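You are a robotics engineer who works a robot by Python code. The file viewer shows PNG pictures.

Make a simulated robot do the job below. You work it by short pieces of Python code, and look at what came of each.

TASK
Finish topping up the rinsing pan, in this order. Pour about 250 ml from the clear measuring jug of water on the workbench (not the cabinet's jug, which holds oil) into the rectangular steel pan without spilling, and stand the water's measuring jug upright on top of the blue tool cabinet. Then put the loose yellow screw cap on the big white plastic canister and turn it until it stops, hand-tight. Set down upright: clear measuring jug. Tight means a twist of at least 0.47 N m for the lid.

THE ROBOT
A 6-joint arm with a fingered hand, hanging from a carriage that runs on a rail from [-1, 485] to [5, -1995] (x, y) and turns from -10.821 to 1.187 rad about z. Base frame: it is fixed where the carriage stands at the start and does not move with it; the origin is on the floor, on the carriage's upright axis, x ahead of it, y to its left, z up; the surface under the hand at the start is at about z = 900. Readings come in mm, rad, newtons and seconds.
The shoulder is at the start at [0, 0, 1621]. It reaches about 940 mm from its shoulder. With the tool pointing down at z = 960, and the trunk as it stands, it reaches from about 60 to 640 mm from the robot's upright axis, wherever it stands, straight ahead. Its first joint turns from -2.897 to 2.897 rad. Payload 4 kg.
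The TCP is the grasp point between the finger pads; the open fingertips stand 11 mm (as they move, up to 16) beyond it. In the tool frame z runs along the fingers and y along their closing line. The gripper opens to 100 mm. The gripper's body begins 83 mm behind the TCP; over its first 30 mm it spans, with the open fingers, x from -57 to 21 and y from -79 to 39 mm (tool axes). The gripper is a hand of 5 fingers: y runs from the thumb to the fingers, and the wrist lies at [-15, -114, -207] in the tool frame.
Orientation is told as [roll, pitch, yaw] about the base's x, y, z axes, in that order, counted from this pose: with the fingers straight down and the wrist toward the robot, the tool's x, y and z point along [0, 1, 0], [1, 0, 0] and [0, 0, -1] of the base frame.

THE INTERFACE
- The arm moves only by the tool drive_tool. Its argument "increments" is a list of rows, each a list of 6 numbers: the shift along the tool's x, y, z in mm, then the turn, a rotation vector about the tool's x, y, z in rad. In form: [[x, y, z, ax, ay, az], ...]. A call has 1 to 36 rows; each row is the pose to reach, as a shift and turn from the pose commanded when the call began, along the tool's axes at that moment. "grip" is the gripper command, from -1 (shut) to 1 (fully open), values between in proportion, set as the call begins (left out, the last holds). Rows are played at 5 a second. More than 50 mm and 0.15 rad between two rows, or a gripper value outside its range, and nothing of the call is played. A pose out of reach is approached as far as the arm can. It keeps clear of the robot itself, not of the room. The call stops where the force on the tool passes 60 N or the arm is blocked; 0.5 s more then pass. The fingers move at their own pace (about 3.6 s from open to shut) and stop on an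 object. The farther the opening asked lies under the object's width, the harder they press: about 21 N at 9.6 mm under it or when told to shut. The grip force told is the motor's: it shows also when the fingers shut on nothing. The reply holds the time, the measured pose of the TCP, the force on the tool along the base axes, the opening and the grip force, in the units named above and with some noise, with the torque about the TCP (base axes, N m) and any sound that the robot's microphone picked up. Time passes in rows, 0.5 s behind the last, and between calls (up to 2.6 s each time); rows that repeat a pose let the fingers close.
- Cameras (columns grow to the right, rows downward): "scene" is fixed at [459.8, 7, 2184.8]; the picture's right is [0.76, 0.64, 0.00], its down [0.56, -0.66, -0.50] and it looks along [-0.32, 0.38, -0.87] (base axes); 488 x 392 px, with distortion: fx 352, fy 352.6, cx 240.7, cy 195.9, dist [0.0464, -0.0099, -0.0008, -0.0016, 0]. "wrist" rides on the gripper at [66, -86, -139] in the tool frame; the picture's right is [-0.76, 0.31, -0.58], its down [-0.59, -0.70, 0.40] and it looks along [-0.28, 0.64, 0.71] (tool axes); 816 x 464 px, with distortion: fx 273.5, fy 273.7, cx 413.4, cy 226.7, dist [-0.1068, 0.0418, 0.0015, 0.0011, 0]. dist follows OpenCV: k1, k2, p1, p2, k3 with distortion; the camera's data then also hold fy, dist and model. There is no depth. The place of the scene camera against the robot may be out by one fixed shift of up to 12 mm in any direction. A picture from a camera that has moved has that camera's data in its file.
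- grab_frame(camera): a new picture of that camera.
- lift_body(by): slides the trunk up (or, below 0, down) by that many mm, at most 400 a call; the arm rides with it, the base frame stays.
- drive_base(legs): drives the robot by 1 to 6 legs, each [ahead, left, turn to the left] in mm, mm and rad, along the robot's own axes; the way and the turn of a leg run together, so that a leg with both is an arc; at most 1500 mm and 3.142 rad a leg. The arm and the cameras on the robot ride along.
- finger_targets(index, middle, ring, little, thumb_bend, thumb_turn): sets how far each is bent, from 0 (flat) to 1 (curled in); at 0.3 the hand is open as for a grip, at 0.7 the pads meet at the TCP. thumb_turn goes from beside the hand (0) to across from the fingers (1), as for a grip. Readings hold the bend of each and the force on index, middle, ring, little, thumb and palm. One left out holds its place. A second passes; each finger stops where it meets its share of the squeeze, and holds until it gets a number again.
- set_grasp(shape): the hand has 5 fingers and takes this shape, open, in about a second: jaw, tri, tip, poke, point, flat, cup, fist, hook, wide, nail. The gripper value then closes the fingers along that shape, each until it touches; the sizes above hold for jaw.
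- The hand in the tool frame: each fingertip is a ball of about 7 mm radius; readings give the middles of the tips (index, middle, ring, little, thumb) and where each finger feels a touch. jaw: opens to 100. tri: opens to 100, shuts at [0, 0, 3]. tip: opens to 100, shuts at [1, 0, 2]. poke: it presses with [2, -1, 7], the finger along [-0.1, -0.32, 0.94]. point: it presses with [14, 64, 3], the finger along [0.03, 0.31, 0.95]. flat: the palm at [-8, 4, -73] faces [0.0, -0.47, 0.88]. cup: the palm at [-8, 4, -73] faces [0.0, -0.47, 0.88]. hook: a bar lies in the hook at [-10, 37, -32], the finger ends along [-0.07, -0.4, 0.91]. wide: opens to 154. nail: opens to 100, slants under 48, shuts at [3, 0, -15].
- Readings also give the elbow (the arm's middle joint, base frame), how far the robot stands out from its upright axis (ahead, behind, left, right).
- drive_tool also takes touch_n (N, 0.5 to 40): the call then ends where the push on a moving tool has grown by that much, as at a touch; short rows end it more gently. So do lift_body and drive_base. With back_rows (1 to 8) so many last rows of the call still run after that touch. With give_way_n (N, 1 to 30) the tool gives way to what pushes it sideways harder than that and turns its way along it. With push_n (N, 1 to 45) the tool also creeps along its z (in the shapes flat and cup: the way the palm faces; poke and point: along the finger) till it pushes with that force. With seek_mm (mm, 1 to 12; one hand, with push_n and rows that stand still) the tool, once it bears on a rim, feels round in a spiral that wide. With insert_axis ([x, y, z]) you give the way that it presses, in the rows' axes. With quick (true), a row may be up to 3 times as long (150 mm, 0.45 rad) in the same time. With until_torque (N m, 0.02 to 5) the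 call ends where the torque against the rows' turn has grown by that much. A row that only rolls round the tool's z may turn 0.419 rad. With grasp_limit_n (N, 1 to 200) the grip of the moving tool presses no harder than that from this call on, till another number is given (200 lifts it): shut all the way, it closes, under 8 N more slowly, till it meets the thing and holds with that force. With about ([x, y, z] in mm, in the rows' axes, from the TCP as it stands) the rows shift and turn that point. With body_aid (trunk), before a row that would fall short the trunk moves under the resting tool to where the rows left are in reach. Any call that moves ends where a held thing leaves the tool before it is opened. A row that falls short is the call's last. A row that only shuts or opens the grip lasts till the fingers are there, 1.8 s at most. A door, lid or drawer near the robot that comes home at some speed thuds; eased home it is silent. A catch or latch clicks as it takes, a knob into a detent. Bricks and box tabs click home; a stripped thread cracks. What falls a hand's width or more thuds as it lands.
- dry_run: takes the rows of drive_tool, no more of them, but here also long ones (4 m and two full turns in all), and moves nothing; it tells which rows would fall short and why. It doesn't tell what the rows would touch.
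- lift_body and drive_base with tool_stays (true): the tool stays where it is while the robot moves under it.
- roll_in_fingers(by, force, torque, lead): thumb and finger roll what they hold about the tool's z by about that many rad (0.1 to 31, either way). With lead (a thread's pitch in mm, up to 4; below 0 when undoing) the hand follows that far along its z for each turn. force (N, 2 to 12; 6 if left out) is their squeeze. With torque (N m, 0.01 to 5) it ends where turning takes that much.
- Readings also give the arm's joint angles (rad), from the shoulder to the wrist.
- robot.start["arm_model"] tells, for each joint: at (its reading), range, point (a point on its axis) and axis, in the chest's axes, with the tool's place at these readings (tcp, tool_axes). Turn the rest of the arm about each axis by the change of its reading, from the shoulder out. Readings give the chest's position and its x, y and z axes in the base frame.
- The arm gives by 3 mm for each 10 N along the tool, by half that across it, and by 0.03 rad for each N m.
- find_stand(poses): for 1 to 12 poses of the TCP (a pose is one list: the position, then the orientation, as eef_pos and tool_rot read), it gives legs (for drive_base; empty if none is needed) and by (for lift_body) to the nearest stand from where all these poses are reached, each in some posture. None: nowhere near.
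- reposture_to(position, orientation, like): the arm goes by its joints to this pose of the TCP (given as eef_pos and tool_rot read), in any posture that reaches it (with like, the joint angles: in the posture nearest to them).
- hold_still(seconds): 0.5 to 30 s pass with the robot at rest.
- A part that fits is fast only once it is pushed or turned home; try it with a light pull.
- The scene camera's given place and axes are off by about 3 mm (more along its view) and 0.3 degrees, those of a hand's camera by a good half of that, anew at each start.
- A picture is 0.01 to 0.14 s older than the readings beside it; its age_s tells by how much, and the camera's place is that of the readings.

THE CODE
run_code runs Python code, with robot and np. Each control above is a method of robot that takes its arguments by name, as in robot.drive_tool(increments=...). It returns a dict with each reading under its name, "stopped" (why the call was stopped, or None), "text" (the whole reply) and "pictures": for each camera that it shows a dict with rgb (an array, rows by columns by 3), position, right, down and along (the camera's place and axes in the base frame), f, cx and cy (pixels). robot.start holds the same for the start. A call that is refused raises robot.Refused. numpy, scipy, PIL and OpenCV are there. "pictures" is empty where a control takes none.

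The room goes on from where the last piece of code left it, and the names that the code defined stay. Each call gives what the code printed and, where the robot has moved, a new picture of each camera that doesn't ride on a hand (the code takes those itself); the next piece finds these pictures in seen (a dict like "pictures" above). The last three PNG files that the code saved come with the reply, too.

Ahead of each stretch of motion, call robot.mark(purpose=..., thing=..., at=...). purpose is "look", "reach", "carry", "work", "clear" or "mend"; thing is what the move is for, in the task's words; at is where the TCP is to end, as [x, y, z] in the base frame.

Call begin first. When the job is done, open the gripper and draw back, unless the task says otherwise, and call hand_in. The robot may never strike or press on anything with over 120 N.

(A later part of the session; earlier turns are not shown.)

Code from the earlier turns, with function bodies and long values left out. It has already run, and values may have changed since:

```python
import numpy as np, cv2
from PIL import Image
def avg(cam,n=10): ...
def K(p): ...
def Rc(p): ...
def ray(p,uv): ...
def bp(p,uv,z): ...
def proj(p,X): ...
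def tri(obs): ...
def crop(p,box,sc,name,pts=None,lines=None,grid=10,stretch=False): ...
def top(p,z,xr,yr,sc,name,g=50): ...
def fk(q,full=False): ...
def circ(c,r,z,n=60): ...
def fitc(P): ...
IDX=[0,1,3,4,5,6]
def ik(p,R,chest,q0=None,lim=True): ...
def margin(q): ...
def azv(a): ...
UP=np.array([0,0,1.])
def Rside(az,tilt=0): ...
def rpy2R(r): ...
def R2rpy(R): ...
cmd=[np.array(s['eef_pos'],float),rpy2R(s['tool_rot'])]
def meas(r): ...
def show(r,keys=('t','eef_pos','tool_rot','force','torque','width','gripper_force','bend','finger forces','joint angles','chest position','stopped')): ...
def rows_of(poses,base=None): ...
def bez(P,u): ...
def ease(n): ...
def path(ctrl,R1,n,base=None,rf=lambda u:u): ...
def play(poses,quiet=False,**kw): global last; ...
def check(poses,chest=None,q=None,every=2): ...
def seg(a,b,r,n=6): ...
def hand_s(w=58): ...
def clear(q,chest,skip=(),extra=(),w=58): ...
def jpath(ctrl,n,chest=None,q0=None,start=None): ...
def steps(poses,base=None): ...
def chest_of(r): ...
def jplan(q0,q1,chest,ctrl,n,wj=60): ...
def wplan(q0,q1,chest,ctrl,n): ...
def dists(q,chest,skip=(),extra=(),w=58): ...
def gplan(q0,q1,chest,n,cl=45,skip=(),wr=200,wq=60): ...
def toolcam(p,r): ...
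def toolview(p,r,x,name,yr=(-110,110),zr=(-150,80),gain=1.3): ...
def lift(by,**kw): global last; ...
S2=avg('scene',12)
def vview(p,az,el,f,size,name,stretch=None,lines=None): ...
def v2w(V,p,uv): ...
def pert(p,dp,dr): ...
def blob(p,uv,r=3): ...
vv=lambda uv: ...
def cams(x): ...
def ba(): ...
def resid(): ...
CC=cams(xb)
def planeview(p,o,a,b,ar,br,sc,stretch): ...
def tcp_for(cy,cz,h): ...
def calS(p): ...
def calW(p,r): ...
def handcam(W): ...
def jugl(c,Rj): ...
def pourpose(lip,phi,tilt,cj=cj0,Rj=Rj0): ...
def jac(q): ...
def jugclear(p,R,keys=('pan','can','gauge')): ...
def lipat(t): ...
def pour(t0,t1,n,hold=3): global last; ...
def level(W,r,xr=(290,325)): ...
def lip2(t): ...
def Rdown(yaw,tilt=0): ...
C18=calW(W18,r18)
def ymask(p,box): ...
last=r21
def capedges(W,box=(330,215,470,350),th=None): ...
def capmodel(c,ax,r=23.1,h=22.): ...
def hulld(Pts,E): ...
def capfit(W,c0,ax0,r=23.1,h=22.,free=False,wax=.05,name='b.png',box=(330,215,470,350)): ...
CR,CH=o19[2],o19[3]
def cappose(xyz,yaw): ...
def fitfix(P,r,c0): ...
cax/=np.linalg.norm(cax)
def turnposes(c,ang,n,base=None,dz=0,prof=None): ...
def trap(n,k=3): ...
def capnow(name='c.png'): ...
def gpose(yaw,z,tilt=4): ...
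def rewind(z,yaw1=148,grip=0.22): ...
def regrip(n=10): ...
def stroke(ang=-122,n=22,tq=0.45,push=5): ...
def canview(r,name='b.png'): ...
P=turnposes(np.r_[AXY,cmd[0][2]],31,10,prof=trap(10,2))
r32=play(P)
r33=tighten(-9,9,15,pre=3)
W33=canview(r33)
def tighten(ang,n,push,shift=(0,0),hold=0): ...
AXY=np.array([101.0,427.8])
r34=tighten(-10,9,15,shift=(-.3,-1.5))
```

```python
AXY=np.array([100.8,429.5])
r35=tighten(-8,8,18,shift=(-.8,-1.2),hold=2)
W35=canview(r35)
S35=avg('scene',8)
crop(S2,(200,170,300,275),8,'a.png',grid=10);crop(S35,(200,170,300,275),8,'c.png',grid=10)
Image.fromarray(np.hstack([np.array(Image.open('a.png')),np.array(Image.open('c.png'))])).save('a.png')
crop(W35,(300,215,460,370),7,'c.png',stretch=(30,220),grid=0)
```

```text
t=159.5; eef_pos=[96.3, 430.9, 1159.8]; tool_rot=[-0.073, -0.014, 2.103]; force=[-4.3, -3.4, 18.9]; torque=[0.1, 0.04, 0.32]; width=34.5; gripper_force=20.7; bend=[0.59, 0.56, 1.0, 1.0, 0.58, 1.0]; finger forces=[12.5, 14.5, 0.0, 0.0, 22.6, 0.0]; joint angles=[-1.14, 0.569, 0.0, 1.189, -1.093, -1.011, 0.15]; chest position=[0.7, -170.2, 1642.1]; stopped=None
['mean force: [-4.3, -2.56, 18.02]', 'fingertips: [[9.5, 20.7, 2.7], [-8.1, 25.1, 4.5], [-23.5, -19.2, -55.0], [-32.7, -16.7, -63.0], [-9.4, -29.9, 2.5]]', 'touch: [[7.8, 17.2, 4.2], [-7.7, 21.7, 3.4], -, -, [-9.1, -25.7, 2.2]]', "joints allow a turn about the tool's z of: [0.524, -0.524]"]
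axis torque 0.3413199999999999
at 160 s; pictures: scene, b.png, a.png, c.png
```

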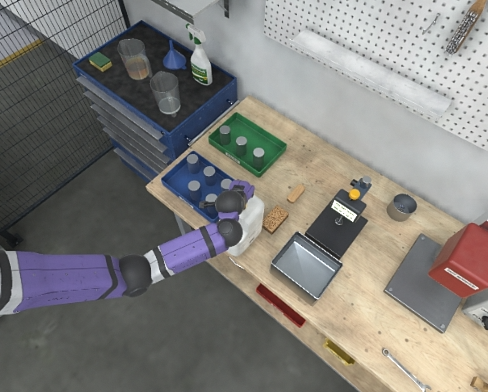

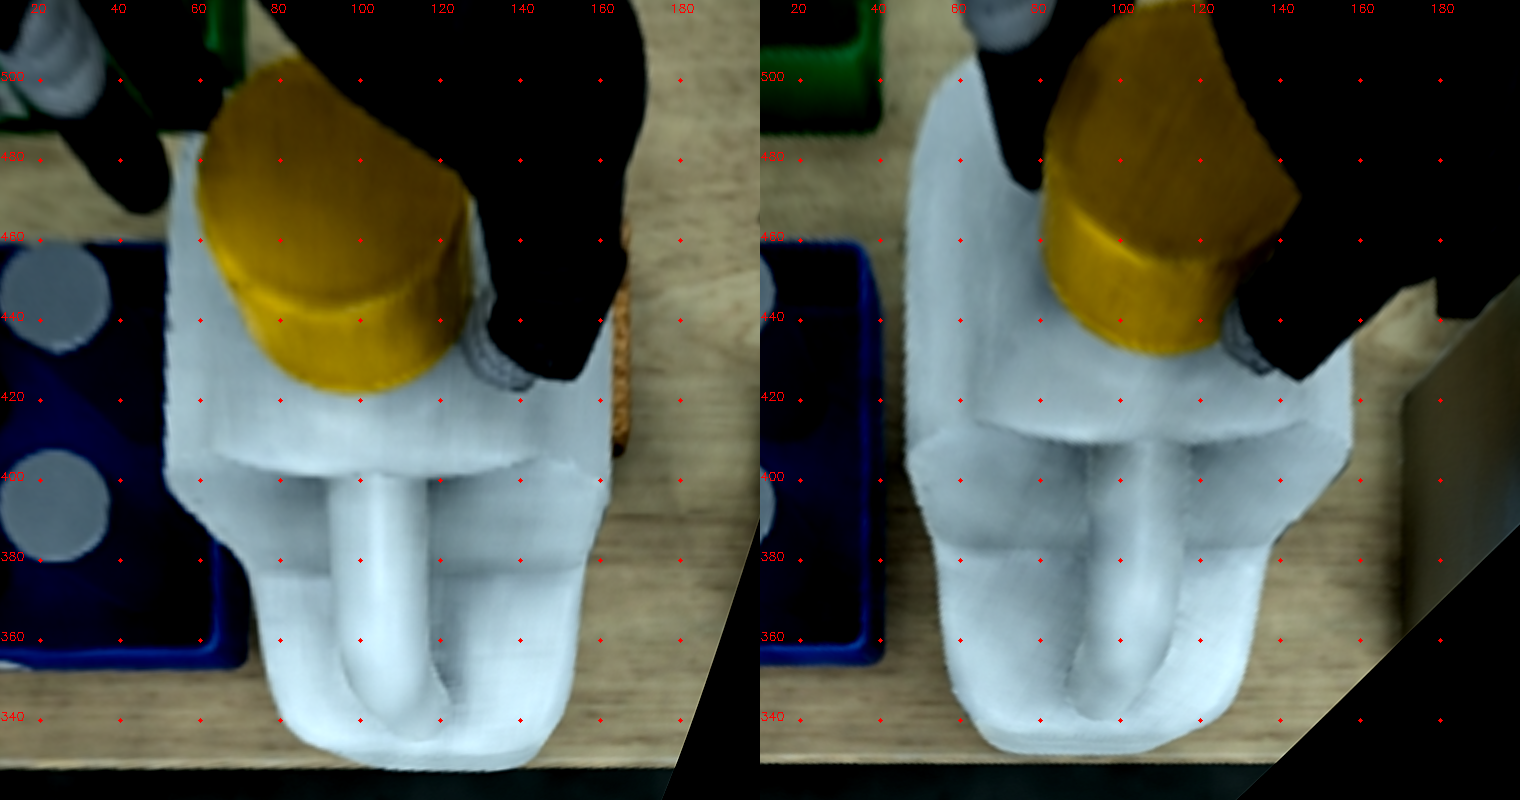

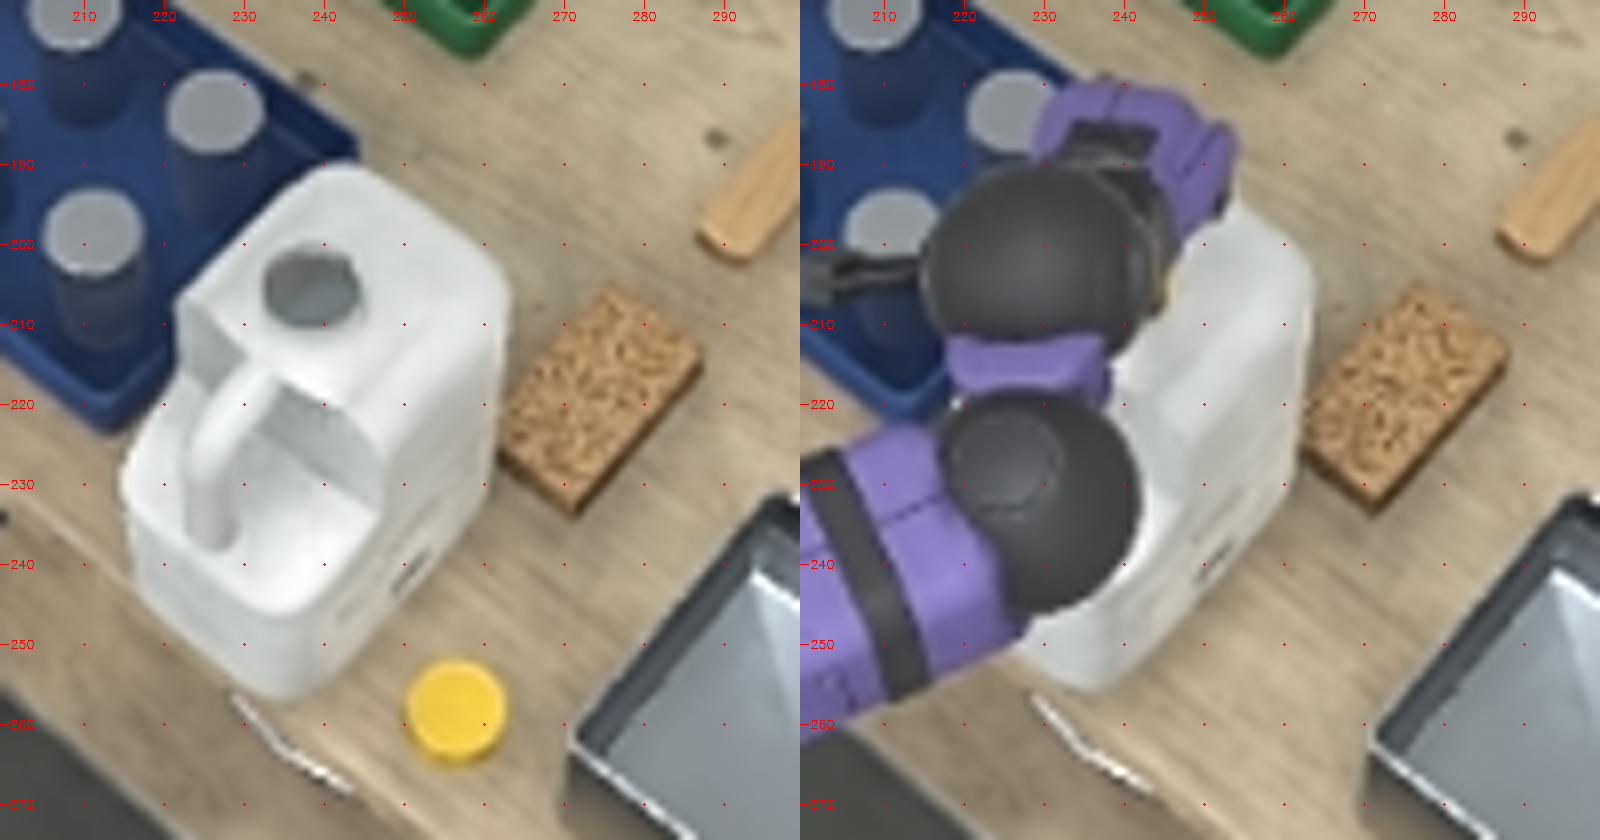

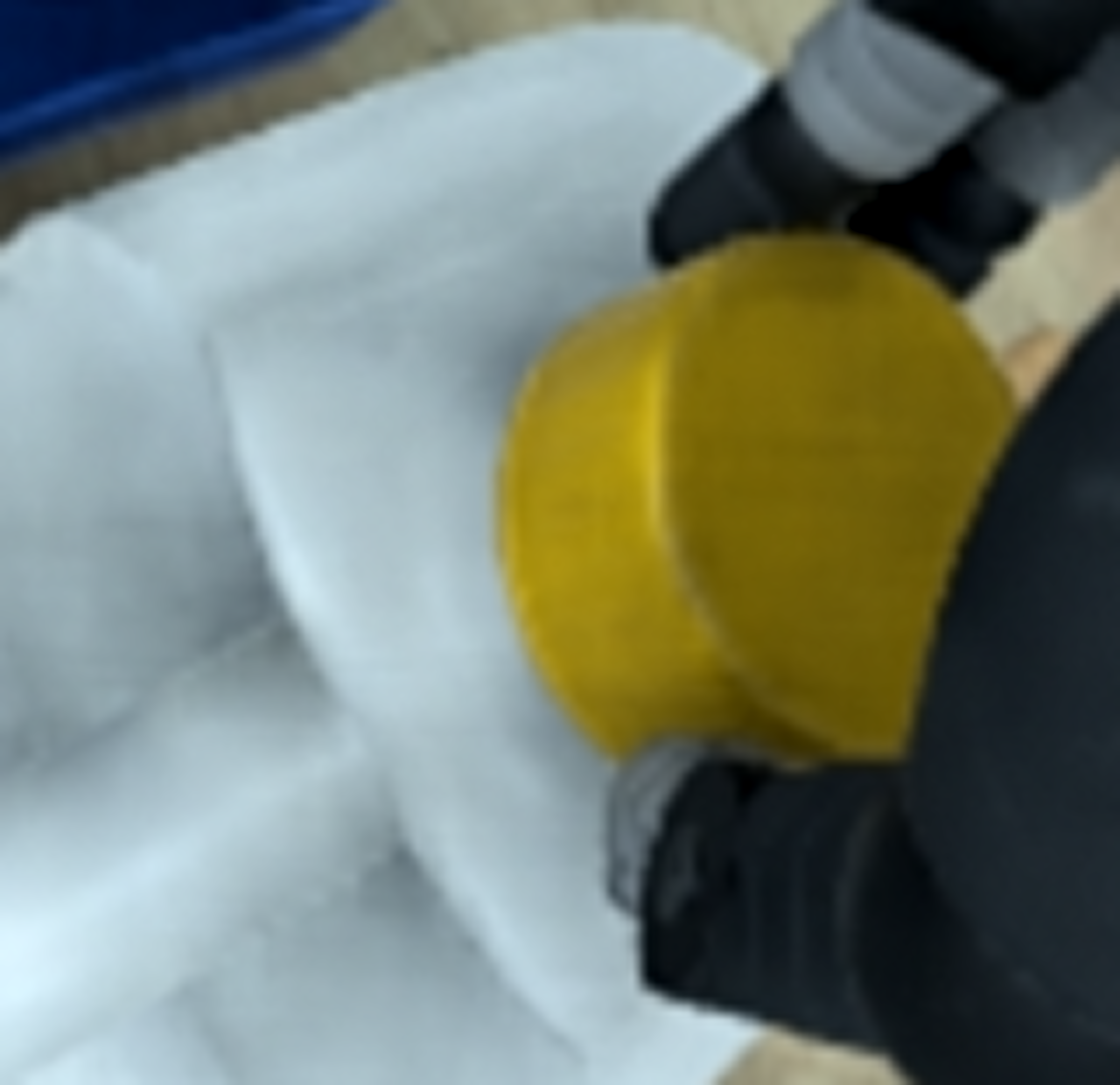

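```python
o35=capfit(W35,np.array([-2,-3,12.]),cax,CR,CH,name=None);p_,R_=meas(r35);print('cap',p_+R_@o35[0])
cmd[:]=meas(last)
AXY=np.array([101.8,429.3]);GP=np.array([4,-4,3.4])
pt,Rt=gpose(144,1160.5)
pt=pt+[0,0,4]
P=[(cmd[0]+[0,0,3],cmd[1]),(cmd[0]+[0,0,5.5],cmd[1])]
P+=path([pt],Rt,7,base=P[-1])
r36=play(P,grip=0.25);print(r36['fingertips'])
r37=robot.finger_targets(thumb_turn=0.92);last=r37;show(r37);print(r37['fingertips'])
W37=avg('wrist',8);p_,R_=meas(r37)
o37=capfit(W37,R_.T@(np.r_[AXY,1149]-p_),R_.T@UP,CR,CH,name='a.png');print('cap',p_+R_@o37[0],R_@o37[1])
_=canview(r37)
```

```text
cap bottom centre [-5.452 -0.758 13.415] axis [-0.069  0.011 -0.998] r,h [22.728 23.557] rms 0.4 105 174
cap [ 102.12   433.659 1146.809]
t=161.8; eef_pos=[103.1, 430.5, 1158.6]; tool_rot=[-0.058, 0.009, 2.499]; force=[-0.1, 1.0, 0.6]; torque=[-0.01, 0.02, 0.02]; width=63.0; gripper_force=0.1; bend=[0.45, 0.45, 0.94, 0.96, 0.45, 1.0]; finger forces=[0.0, 0.0, 0.0, 0.0, 0.0, 0.0]; joint angles=[-1.094, 0.813, 0.0, 0.724, -1.285, -0.922, -0.152]; chest position=[0.9, -170.6, 1642.0]; stopped=None
[[8.9, 38.4, 3.6], [-9.6, 38.5, 3.7], [-24.5, -16.5, -40.8], [-32.6, -16.1, -49.0], [-1.2, -38.9, 2.3]]
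t=162.7; eef_pos=[103.0, 430.7, 1158.6]; tool_rot=[-0.06, 0.008, 2.496]; force=[0.0, 0.3, -0.2]; torque=[-0.04, -0.02, -0.04]; width=63.6; gripper_force=0.1; bend=[0.45, 0.45, 0.94, 0.96, 0.45, 0.93]; finger forces=[0.1, 0.1, 0.1, 0.1, 0.0, 0.0]; joint angles=[-1.096, 0.812, 0.0, 0.73, -1.283, -0.923, -0.148]; chest position=[0.9, -170.7, 1642.0]; stopped=None
[[8.9, 38.4, 3.6], [-9.6, 38.5, 3.7], [-24.5, -16.5, -40.8], [-32.6, -16.1, -49.0], [10.9, -40.7, 3.0]]
cap bottom centre [ 0.23   1.824 10.764] axis [-0.066 -0.007 -0.998] r,h [22.728 23.557] rms 0.46 124 171
cap [ 101.862  432.078 1147.827] [0.003 0.005 1.   ]
at 163 s; pictures: scene, a.png, b.png
```

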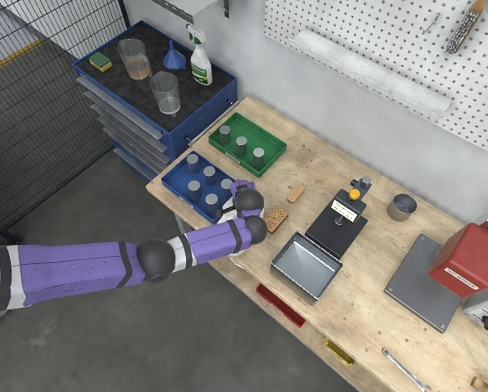

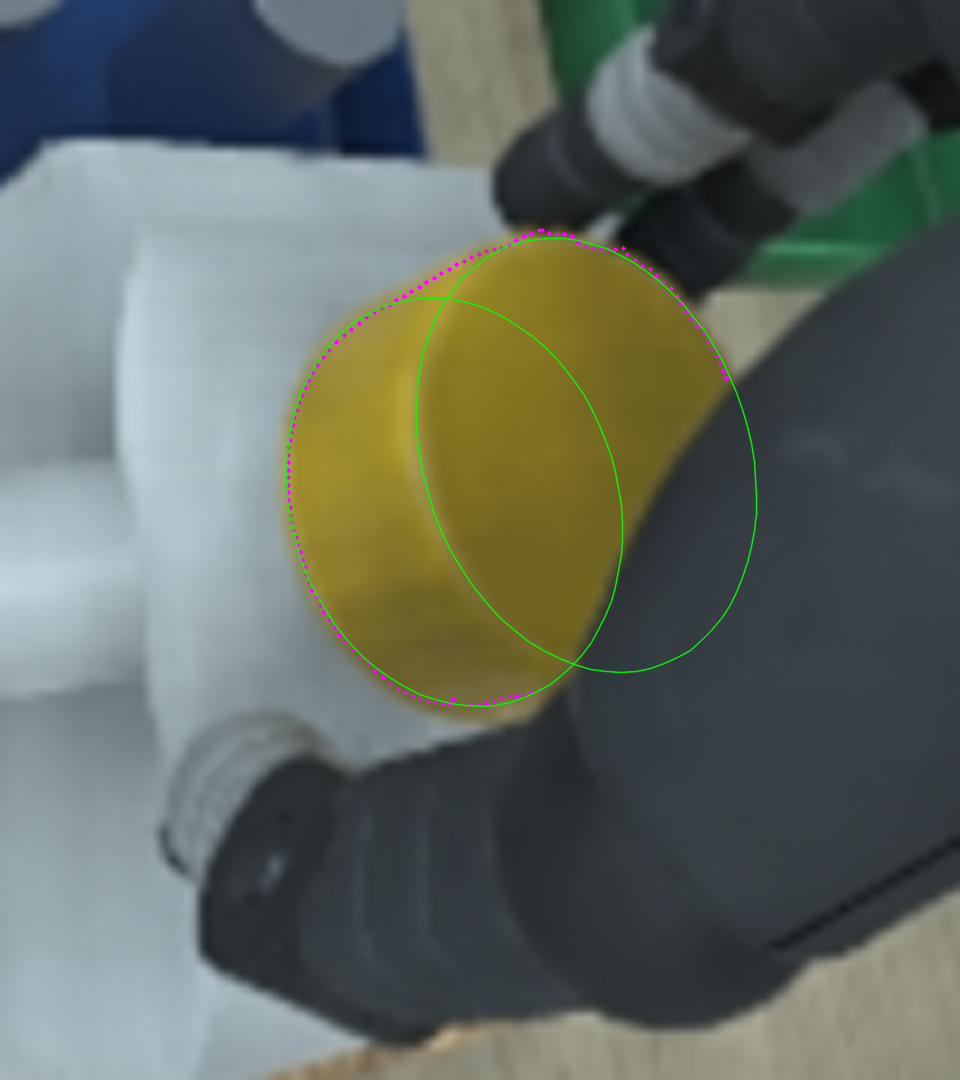

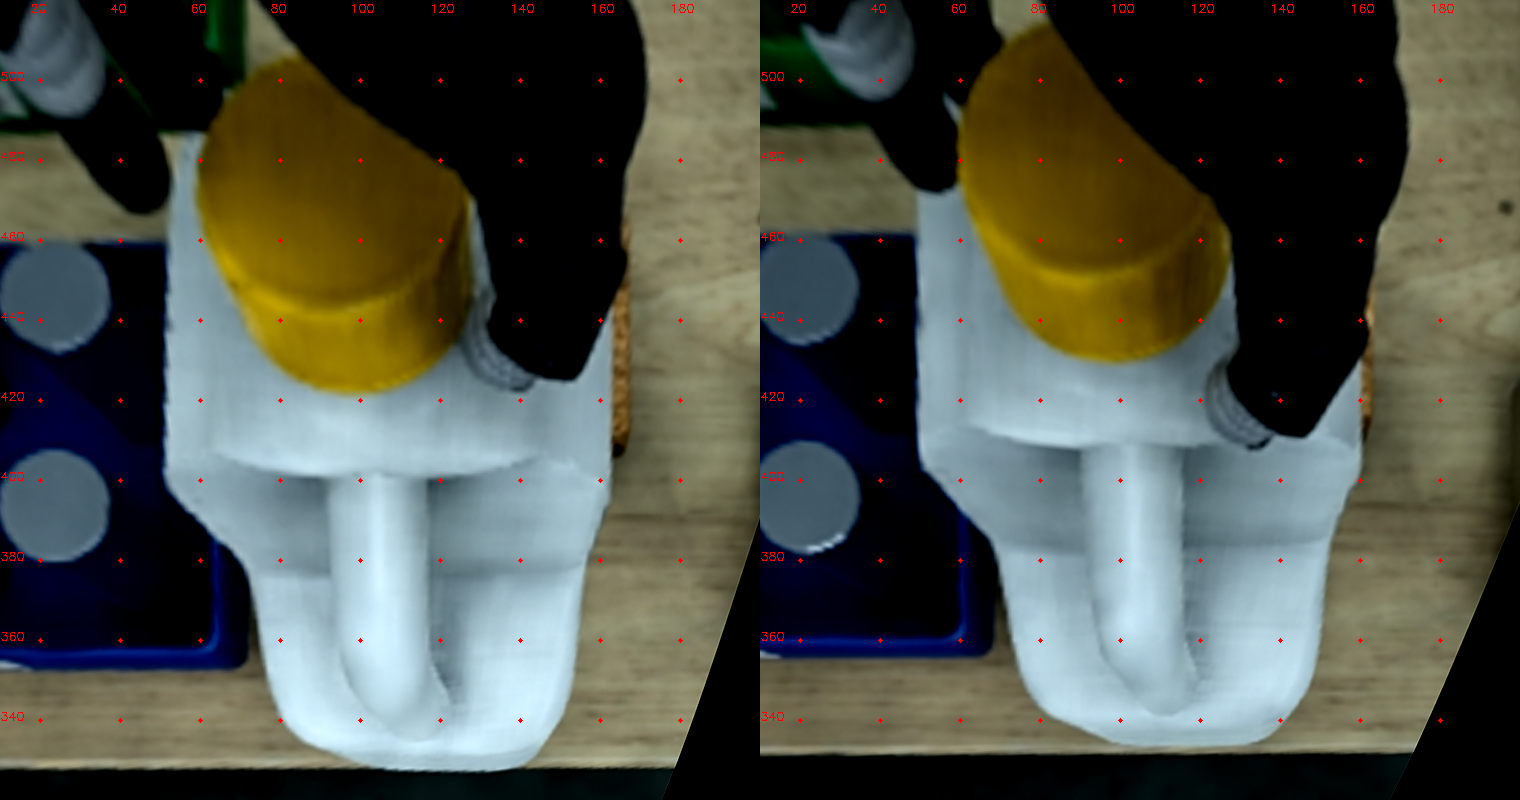

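```python
cmd[:]=meas(last)
r=play([(cmd[0]+cmd[1]@np.array([-3.2,1.8,-4.0])*u,cmd[1]) for u in(.5,1)])
r38=robot.finger_targets(index=.78,middle=.78,thumb_bend=.78,thumb_turn=.91);last=r38;show(r38);print(r38['fingertips'],r38.get('touch'))
r38=robot.hold_still(seconds=1);last=r38;show(r38);print(r38['fingertips'],r38.get('touch'),r38['mean force'])
W38=canview(r38)
crop(W38,(300,215,460,370),7,'c.png',stretch=(30,220),grid=0)
```

```text
t=163.5; eef_pos=[102.7, 434.5, 1163.9]; tool_rot=[-0.06, 0.008, 2.496]; force=[-0.9, 0.5, -0.1]; torque=[-0.01, -0.02, 0.0]; width=63.6; gripper_force=0.0; bend=[0.45, 0.45, 0.94, 0.96, 0.45, 0.93]; finger forces=[0.0, 0.1, 0.1, 0.0, 0.0, 0.0]; joint angles=[-1.098, 0.824, 0.0, 0.716, -1.281, -0.923, -0.148]; chest position=[0.9, -170.7, 1642.0]; stopped=None
t=164.7; eef_pos=[104.0, 433.5, 1165.1]; tool_rot=[-0.058, 0.021, 2.493]; force=[2.3, -1.9, 3.5]; torque=[-0.36, -0.23, 0.03]; width=39.5; gripper_force=14.7; bend=[0.51, 0.56, 0.94, 0.96, 0.65, 0.94]; finger forces=[7.3, 5.9, 0.0, 0.0, 16.6, 0.1]; joint angles=[-1.1, 0.829, 0.0, 0.716, -1.285, -0.934, -0.141]; chest position=[1.1, -170.7, 1642.0]; stopped=None
[[8.9, 29.0, 5.2], [-10.8, 24.7, 3.0], [-24.5, -16.5, -40.8], [-32.6, -16.1, -49.0], [12.9, -25.5, 6.3]] [[8.8, 24.2, 3.0], [-8.8, 20.8, 2.6], None, None, [11.1, -20.8, 5.7]]
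t=165.7; eef_pos=[104.1, 433.6, 1165.2]; tool_rot=[-0.056, 0.023, 2.495]; force=[2.2, -2.2, 3.9]; torque=[-0.33, -0.28, 0.01]; width=39.4; gripper_force=15.3; bend=[0.51, 0.56, 0.94, 0.96, 0.65, 0.94]; finger forces=[7.2, 5.9, 0.0, 0.1, 16.5, 0.1]; joint angles=[-1.1, 0.831, 0.0, 0.712, -1.283, -0.935, -0.143]; chest position=[1.1, -170.7, 1642.0]; stopped=None
[[8.9, 29.0, 5.2], [-10.8, 24.7, 3.0], [-24.5, -16.5, -40.8], [-32.6, -16.1, -49.0], [12.9, -25.5, 6.3]] [[9.2, 24.3, 3.3], [-9.1, 20.7, 3.2], None, None, [10.5, -21.2, 5.3]] [2.39, -2.08, 3.59]
at 166 s; pictures: scene, b.png, c.png
```

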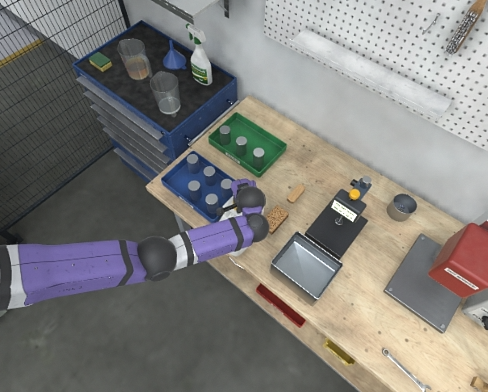

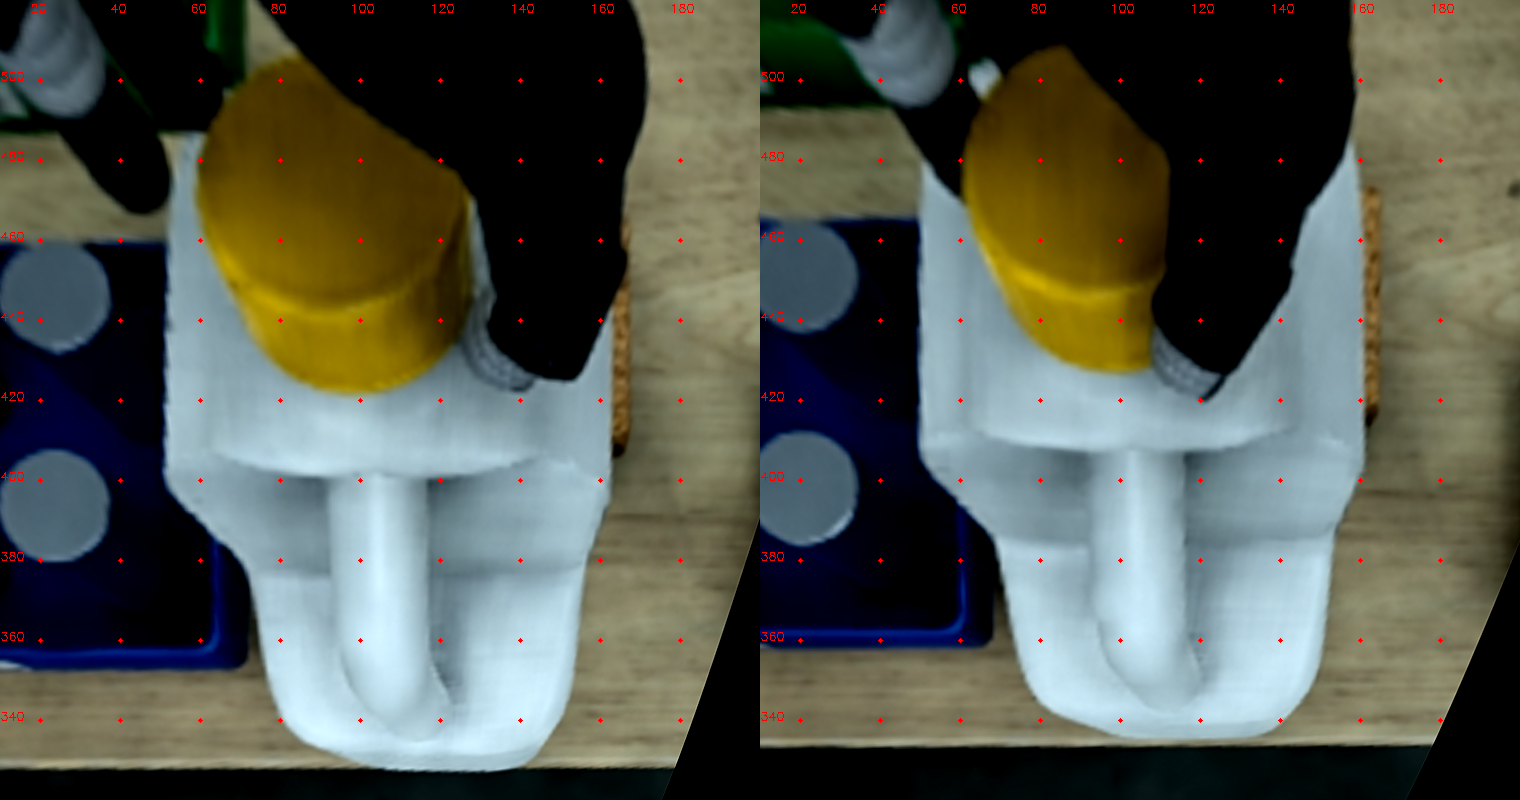

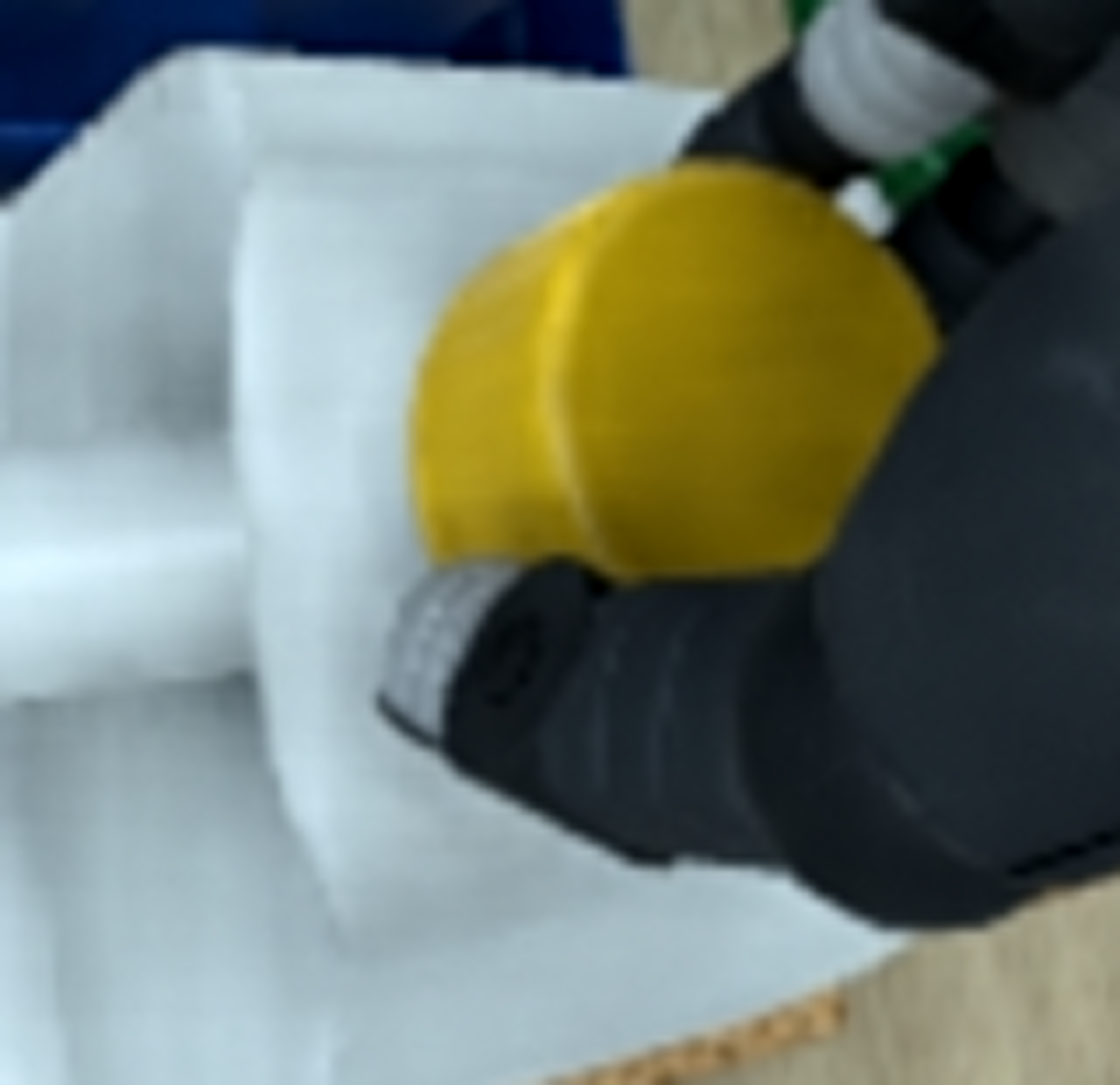

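```python
def tighten(ang,n,push,tq,pre=0,shift=(0,0)):
    cmd[:]=meas(last)
    P=turnposes(np.r_[AXY,cmd[0][2]],ang,n,prof=np.r_[np.zeros(pre),np.arange(1,n+1)/n])
    P=[(p+np.r_[shift,0]*min(1,(i+1)/3),R) for i,(p,R) in enumerate(P)]
    r=play(P,push_n=push,insert_axis=[float(a) for a in cmd[1].T@-UP],until_torque=tq)
    print([l for l in r['text'].split('\n') if l.split(':')[0] not in('t','eef_pos','tool_rot','force','torque','width','gripper_force','shape','bend','finger forces','joint angles','elbow','trunk travel left (down, up)','robot x, y, heading','stands out','chest position','chest axes')])
    d=(np.array(r['eef_pos'][:2])-AXY)/1e3;F=r['force'];print('axis torque',r['torque'][2]+d[0]*F[1]-d[1]*F[0]);return r
AXY=np.array([101.2,431.4])
r39=tighten(-14,8,14,0.6,pre=3)
W39=canview(r39)
crop(W39,(300,215,460,370),7,'c.png',stretch=(30,220),grid=0)
```

```text
t=168.3; eef_pos=[102.9, 435.0, 1162.9]; tool_rot=[-0.055, 0.016, 2.264]; force=[-2.8, -4.2, 13.6]; torque=[-0.28, -0.13, 0.29]; width=39.3; gripper_force=16.3; bend=[0.52, 0.55, 0.94, 0.96, 0.65, 0.96]; finger forces=[8.9, 6.1, 0.0, 0.0, 17.4, 0.1]; joint angles=[-1.115, 0.696, 0.0, 0.974, -1.208, -0.981, 0.068]; chest position=[0.8, -170.6, 1642.1]; stopped=None
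['fingertips: [[11.4, 28.3, 5.4], [-11.1, 26.8, 3.2], [-24.5, -16.5, -40.8], [-32.6, -16.1, -49.0], [7.5, -26.9, 7.1]]', 'touch: [[10.1, 23.2, 4.9], [-8.7, 21.7, 3.1], -, -, [7.0, -22.3, 6.7]]', "joints allow a turn about the tool's z of: [0.698, -0.349]"]
axis torque 0.29294000000000003
at 168 s; pictures: scene, b.png, c.png
```

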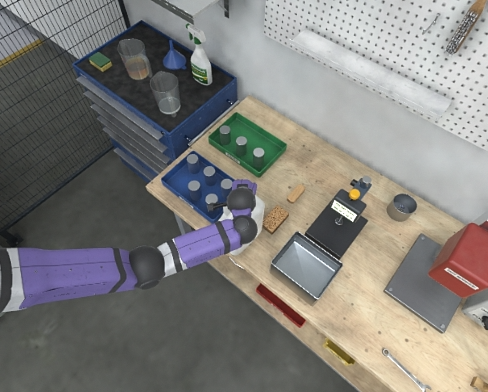

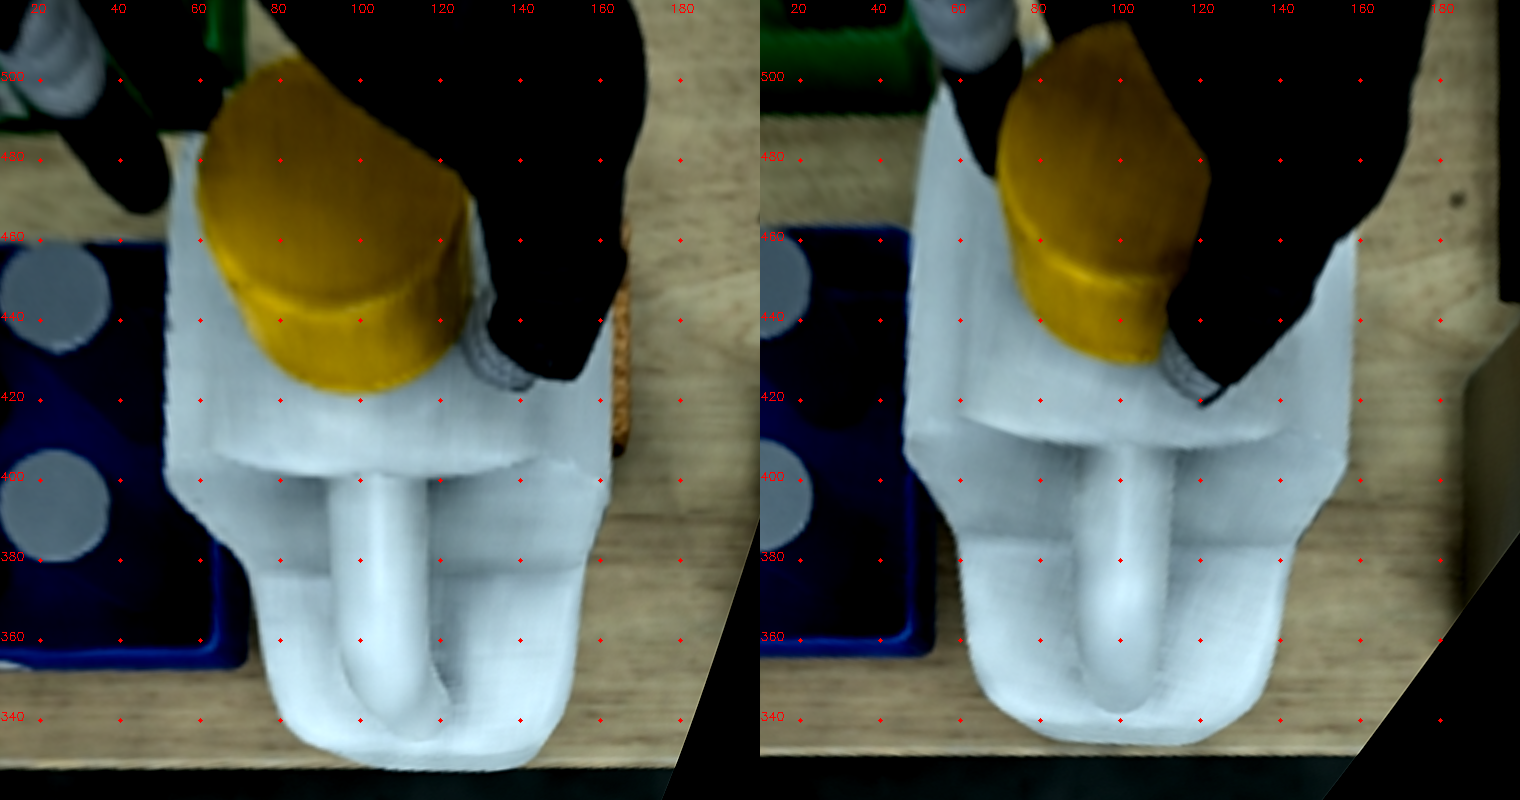

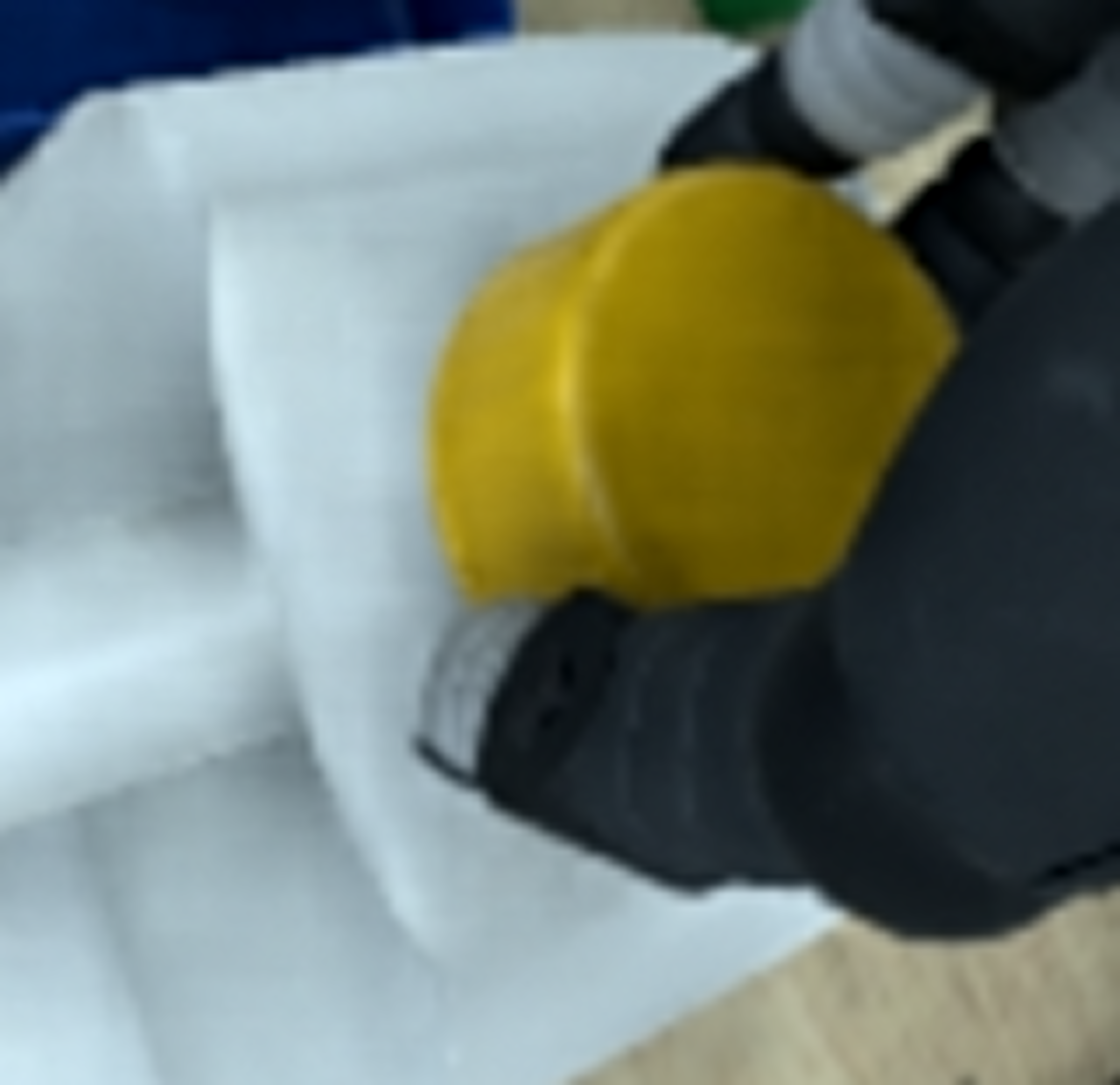

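```python
ch=chest_of(last);GP=np.array([0,-4,3.4])
for tl in (-30,-40,-50):
    q=np.array(last['joint angles'])
    for t in np.linspace(0,tl,5): q,e=ik(*gpose(120,1160.5,t),ch,q)
    for y in (140,130,120,110,100,90,80,70):
        q,e=ik(*gpose(y,1160.5,tl),ch,q);print(tl,y,q[IDX].round(2),round(e,1),round(np.linalg.svd(jac(q))[1][-1]))
print(tri([(CC['S'],(233,215.5)),(C18,(238,180))]),tri([(CC['S'],(225,208.5)),(C18,(194,139))]))
```

```text
-30 140 [-1.06  1.12  0.03 -1.26 -0.82 -0.05] 72.8 5
-30 130 [-1.05  1.1   0.03 -1.21 -0.75  0.03] 51.2 2
-30 120 [-1.03  1.08  0.04 -1.15 -0.69  0.11] 28.5 0
-30 110 [-1.02  1.06  0.07 -1.1  -0.64  0.2 ] 4.8 0
-30 100 [-1.02  1.06  0.03 -1.02 -0.57  0.24] 19.3 6
-30 90 [-1.02  1.04  0.03 -0.94 -0.52  0.32] 43.7 9
-30 80 [-1.03  1.03  0.03 -0.85 -0.47  0.39] 68.2 11
-30 70 [-1.05  1.02  0.03 -0.75 -0.42  0.47] 92.2 14
-40 140 [-1.05  1.11  0.03 -1.35 -0.8   0.1 ] 105.5 6
-40 130 [-1.02  1.09  0.03 -1.3  -0.73  0.17] 82.7 2
-40 120 [-1.01  1.07  0.04 -1.24 -0.66  0.24] 58.5 0
-40 110 [-0.99  1.04  0.07 -1.2  -0.59  0.32] 33.2 0
-40 100 [-0.98  1.01  0.1  -1.14 -0.53  0.39] 7.1 0
-40 90 [-0.98  1.01  0.03 -1.05 -0.45  0.41] 19.0 9
-40 80 [-0.98  0.99  0.03 -0.97 -0.38  0.47] 45.7 11
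-40 70 [-0.99  0.97  0.03 -0.89 -0.31  0.54] 72.2 14
-50 140 [-1.03  1.09  0.03 -1.43 -0.77  0.25] 137.3 5
-50 130 [-1.    1.07  0.03 -1.38 -0.69  0.31] 113.1 2
-50 120 [-0.98  1.05  0.05 -1.33 -0.61  0.37] 87.5 0
-50 110 [-0.96  1.01  0.08 -1.28 -0.54  0.44] 60.8 0
-50 100 [-0.95  0.97  0.11 -1.22 -0.47  0.5 ] 33.2 0
-50 90 [-0.94  0.94  0.14 -1.16 -0.4   0.56] 5.1 0
-50 80 [-0.94  0.63  0.78 -1.16 -0.48  0.93] 0.0 61
-50 70 [-0.97  0.46  1.09 -1.04 -0.53  1.08] 0.0 93
(array([ 101.328,  399.153, 1119.217]), [0.5312921544079925, 0.5312921544079099]) (array([  71.233,  395.049, 1137.232]), [0.9271361217418805, 0.9271361217419788])
at 168 s; pictures: none, as the robot has not moved
```

```python
AXY=np.array([101.8,431.6]);GP=np.array([0,-3.5,3.4]);TL=-38;ZG=1160.5
cmd[:]=meas(last)
y0=np.degrees(last['tool_rot'][2]);t0=3
e0=cmd[0]-gpose(y0,ZG,t0)[0]
P=[(cmd[0]+[0,0,2],cmd[1]),(cmd[0]+[0,0,4],cmd[1])]
for u in trap(12,2):
    p,R=gpose(y0+(86-y0)*(1-(1-u)**1.3),ZG,t0+(TL-t0)*u**1.4);P.append((p+e0*(1-u)+[0,0,4],R))
q=check(P,ch,every=3)
Pt=turnposes(np.r_[AXY,ZG],-35,5,base=P[-1],prof=np.linspace(.2,1,5));check(Pt,ch,q,1)
d=robot.dry_run(increments=rows_of(P+Pt))['text'];print(d,steps(P))
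if d.startswith('every'):
    r40=play(P,grip=0.28);print(r40['fingertips'])
    W40=avg('wrist',8);p_,R_=meas(r40);C40=calW(W40,r40)
    crop(W40,(280,180,520,400),5,'a.png',stretch=(20,220),grid=0,lines=[proj(C40,circ(AXY,23,1148)),proj(C40,circ(AXY,22.5,1171))])
    o40=capfit(W40,R_.T@(np.r_[AXY,1148]-p_),R_.T@UP,CR,CH,wax=.005,name=None);print('cap',p_+R_@o40[0],R_@o40[1]);print('tips',np.array(r40['fingertips'])@R_.T+p_)
```

```text
0 [ 103.  435. 1165.] [-1.11  0.7   0.98 -1.21 -0.98  0.08] err 0.0 elbow [ 119.   69. 1382.] wrist [ 177.  352. 1374.]
3 [ 103.  435. 1167.] [-1.11  0.66  1.05 -1.18 -0.99  0.2 ] err 0.0 elbow [ 115.   61. 1373.] wrist [ 175.  346. 1374.]
6 [ 103.  436. 1167.] [-1.1   0.65  1.06 -1.15 -0.97  0.45] err 0.0 elbow [ 117.   56. 1369.] wrist [ 183.  341. 1369.]
9 [ 104.  435. 1167.] [-1.06  0.64  1.02 -1.15 -0.88  0.69] err 0.0 elbow [ 126.   49. 1368.] wrist [ 203.  331. 1355.]
12 [ 104.  435. 1167.] [-1.    0.63  0.93 -1.17 -0.71  0.86] err 0.0 elbow [ 138.   39. 1366.] wrist [ 230.  314. 1327.]
13 [ 104.  435. 1167.] [-0.98  0.64  0.9  -1.18 -0.67  0.88] err 0.0 elbow [ 141.   39. 1368.] wrist [ 235.  311. 1321.]
0 [ 105.  435. 1167.] [-1.    0.54  1.08 -1.1  -0.7   0.97] err 0.0 elbow [ 123.   17. 1344.] wrist [ 219.  296. 1321.]
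1 [ 105.  434. 1167.] [-1.02  0.45  1.23 -1.   -0.74  1.04] err 0.0 elbow [ 104.   -3. 1326.] wrist [ 202.  283. 1321.]
2 [ 105.  434. 1167.] [-1.06  0.38  1.35 -0.86 -0.79  1.07] err 0.0 elbow [  86.  -21. 1311.] wrist [ 183.  272. 1321.]
3 [ 105.  433. 1167.] [-1.11  0.31  1.45 -0.7  -0.83  1.07] err 0.0 elbow [  68.  -38. 1300.] wrist [ 163.  263. 1321.]
4 [ 106.  433. 1167.] [-1.17  0.25  1.53 -0.49 -0.87  1.04] err 0.0 elbow [  52.  -52. 1293.] wrist [ 142.  257. 1321.]
every row is in reach
fingertips at the last pose, as now bent (base frame): [[115.0, 461.0, 1164.0], [128.0, 448.0, 1152.0], [129.0, 391.0, 1178.0], [139.0, 384.0, 1179.0], [81.0, 419.0, 1161.0]] (np.float64(2.0), np.float64(0.10099541492415894))
t=171.5; eef_pos=[105.8, 434.7, 1160.6]; tool_rot=[0.67, -0.003, 1.487]; force=[0.6, 0.2, -0.1]; torque=[0.03, 0.01, -0.01]; width=64.7; gripper_force=0.0; bend=[0.45, 0.44, 0.94, 0.96, 0.43, 0.99]; finger forces=[0.1, 0.0, 0.0, 0.0, 0.0, 0.0]; joint angles=[-0.984, 0.628, 0.0, 0.899, -1.161, -0.658, 0.867]; chest position=[0.9, -170.6, 1642.0]; stopped=None
[[8.9, 39.2, 4.3], [-10.0, 39.7, 4.0], [-24.5, -16.5, -40.8], [-32.6, -16.1, -49.0], [0.1, -39.2, 2.4]]
cap bottom centre [-5.369  0.176 12.375] axis [ 0.622  0.003 -0.783] r,h [22.731 23.555] rms 0.44 152 180
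cap [ 102.354  435.205 1147.567] [-0.001 -0.     1.   ]
tips [[  99.468  474.563 1162.874]
 [ 114.461  473.84  1151.374]
 [ 148.798  414.48  1177.316]
 [ 160.232  413.917 1178.715]
 [ 100.956  395.774 1158.663]]
at 171 s; pictures: scene, a.png
```

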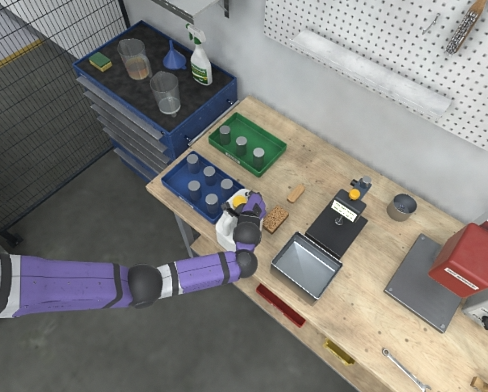

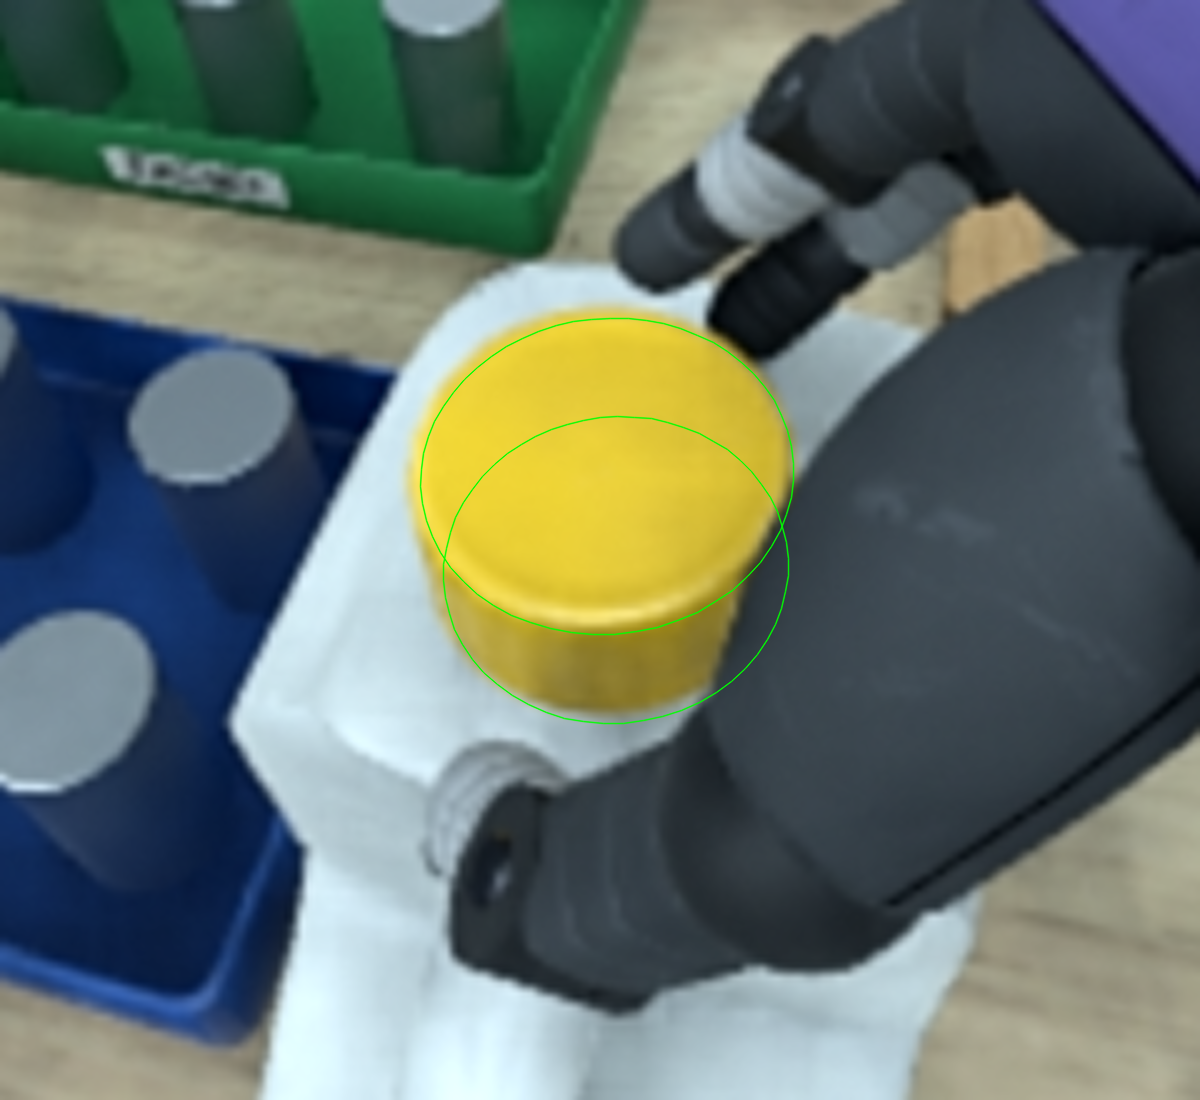

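```python
cmd[:]=meas(last)
r41=play([(cmd[0]+[-1.8,1.7,3.3],cmd[1])]*11,grip=-1);print(r41['fingertips'],r41.get('touch'),r41['mean force'])
p_,R_=meas(r41);T_=np.array([t for t in r41['touch'] if t])@R_.T+p_;print(T_)
W41=avg('wrist',6);crop(W41,(280,180,520,400),5,'a.png',stretch=(20,220),grid=0)
```

```text
t=173.9; eef_pos=[102.5, 435.1, 1164.1]; tool_rot=[0.668, -0.003, 1.488]; force=[1.0, 0.5, -0.6]; torque=[0.0, -0.04, -0.01]; width=36.2; gripper_force=21.1; bend=[0.56, 0.56, 1.0, 1.0, 0.55, 1.0]; finger forces=[11.3, 10.8, 0.0, 0.0, 20.9, 0.0]; joint angles=[-0.99, 0.632, 0.0, 0.902, -1.161, -0.661, 0.874]; chest position=[0.9, -170.6, 1642.0]; stopped=None
[[8.4, 24.9, 4.1], [-9.1, 25.2, 4.4], [-22.7, -19.7, -53.0], [-31.6, -18.5, -61.1], [0.6, -29.4, 2.0]] [[8.4, 21.0, 2.3], [-7.8, 20.8, 4.7], None, None, [0.4, -24.4, 3.2]] [0.4, 0.58, 0.25]
[[  96.244  456.681 1167.56 ]
 [ 107.424  455.588 1155.641]
 [  98.194  410.98  1161.762]]
at 174 s; pictures: scene, a.png
```

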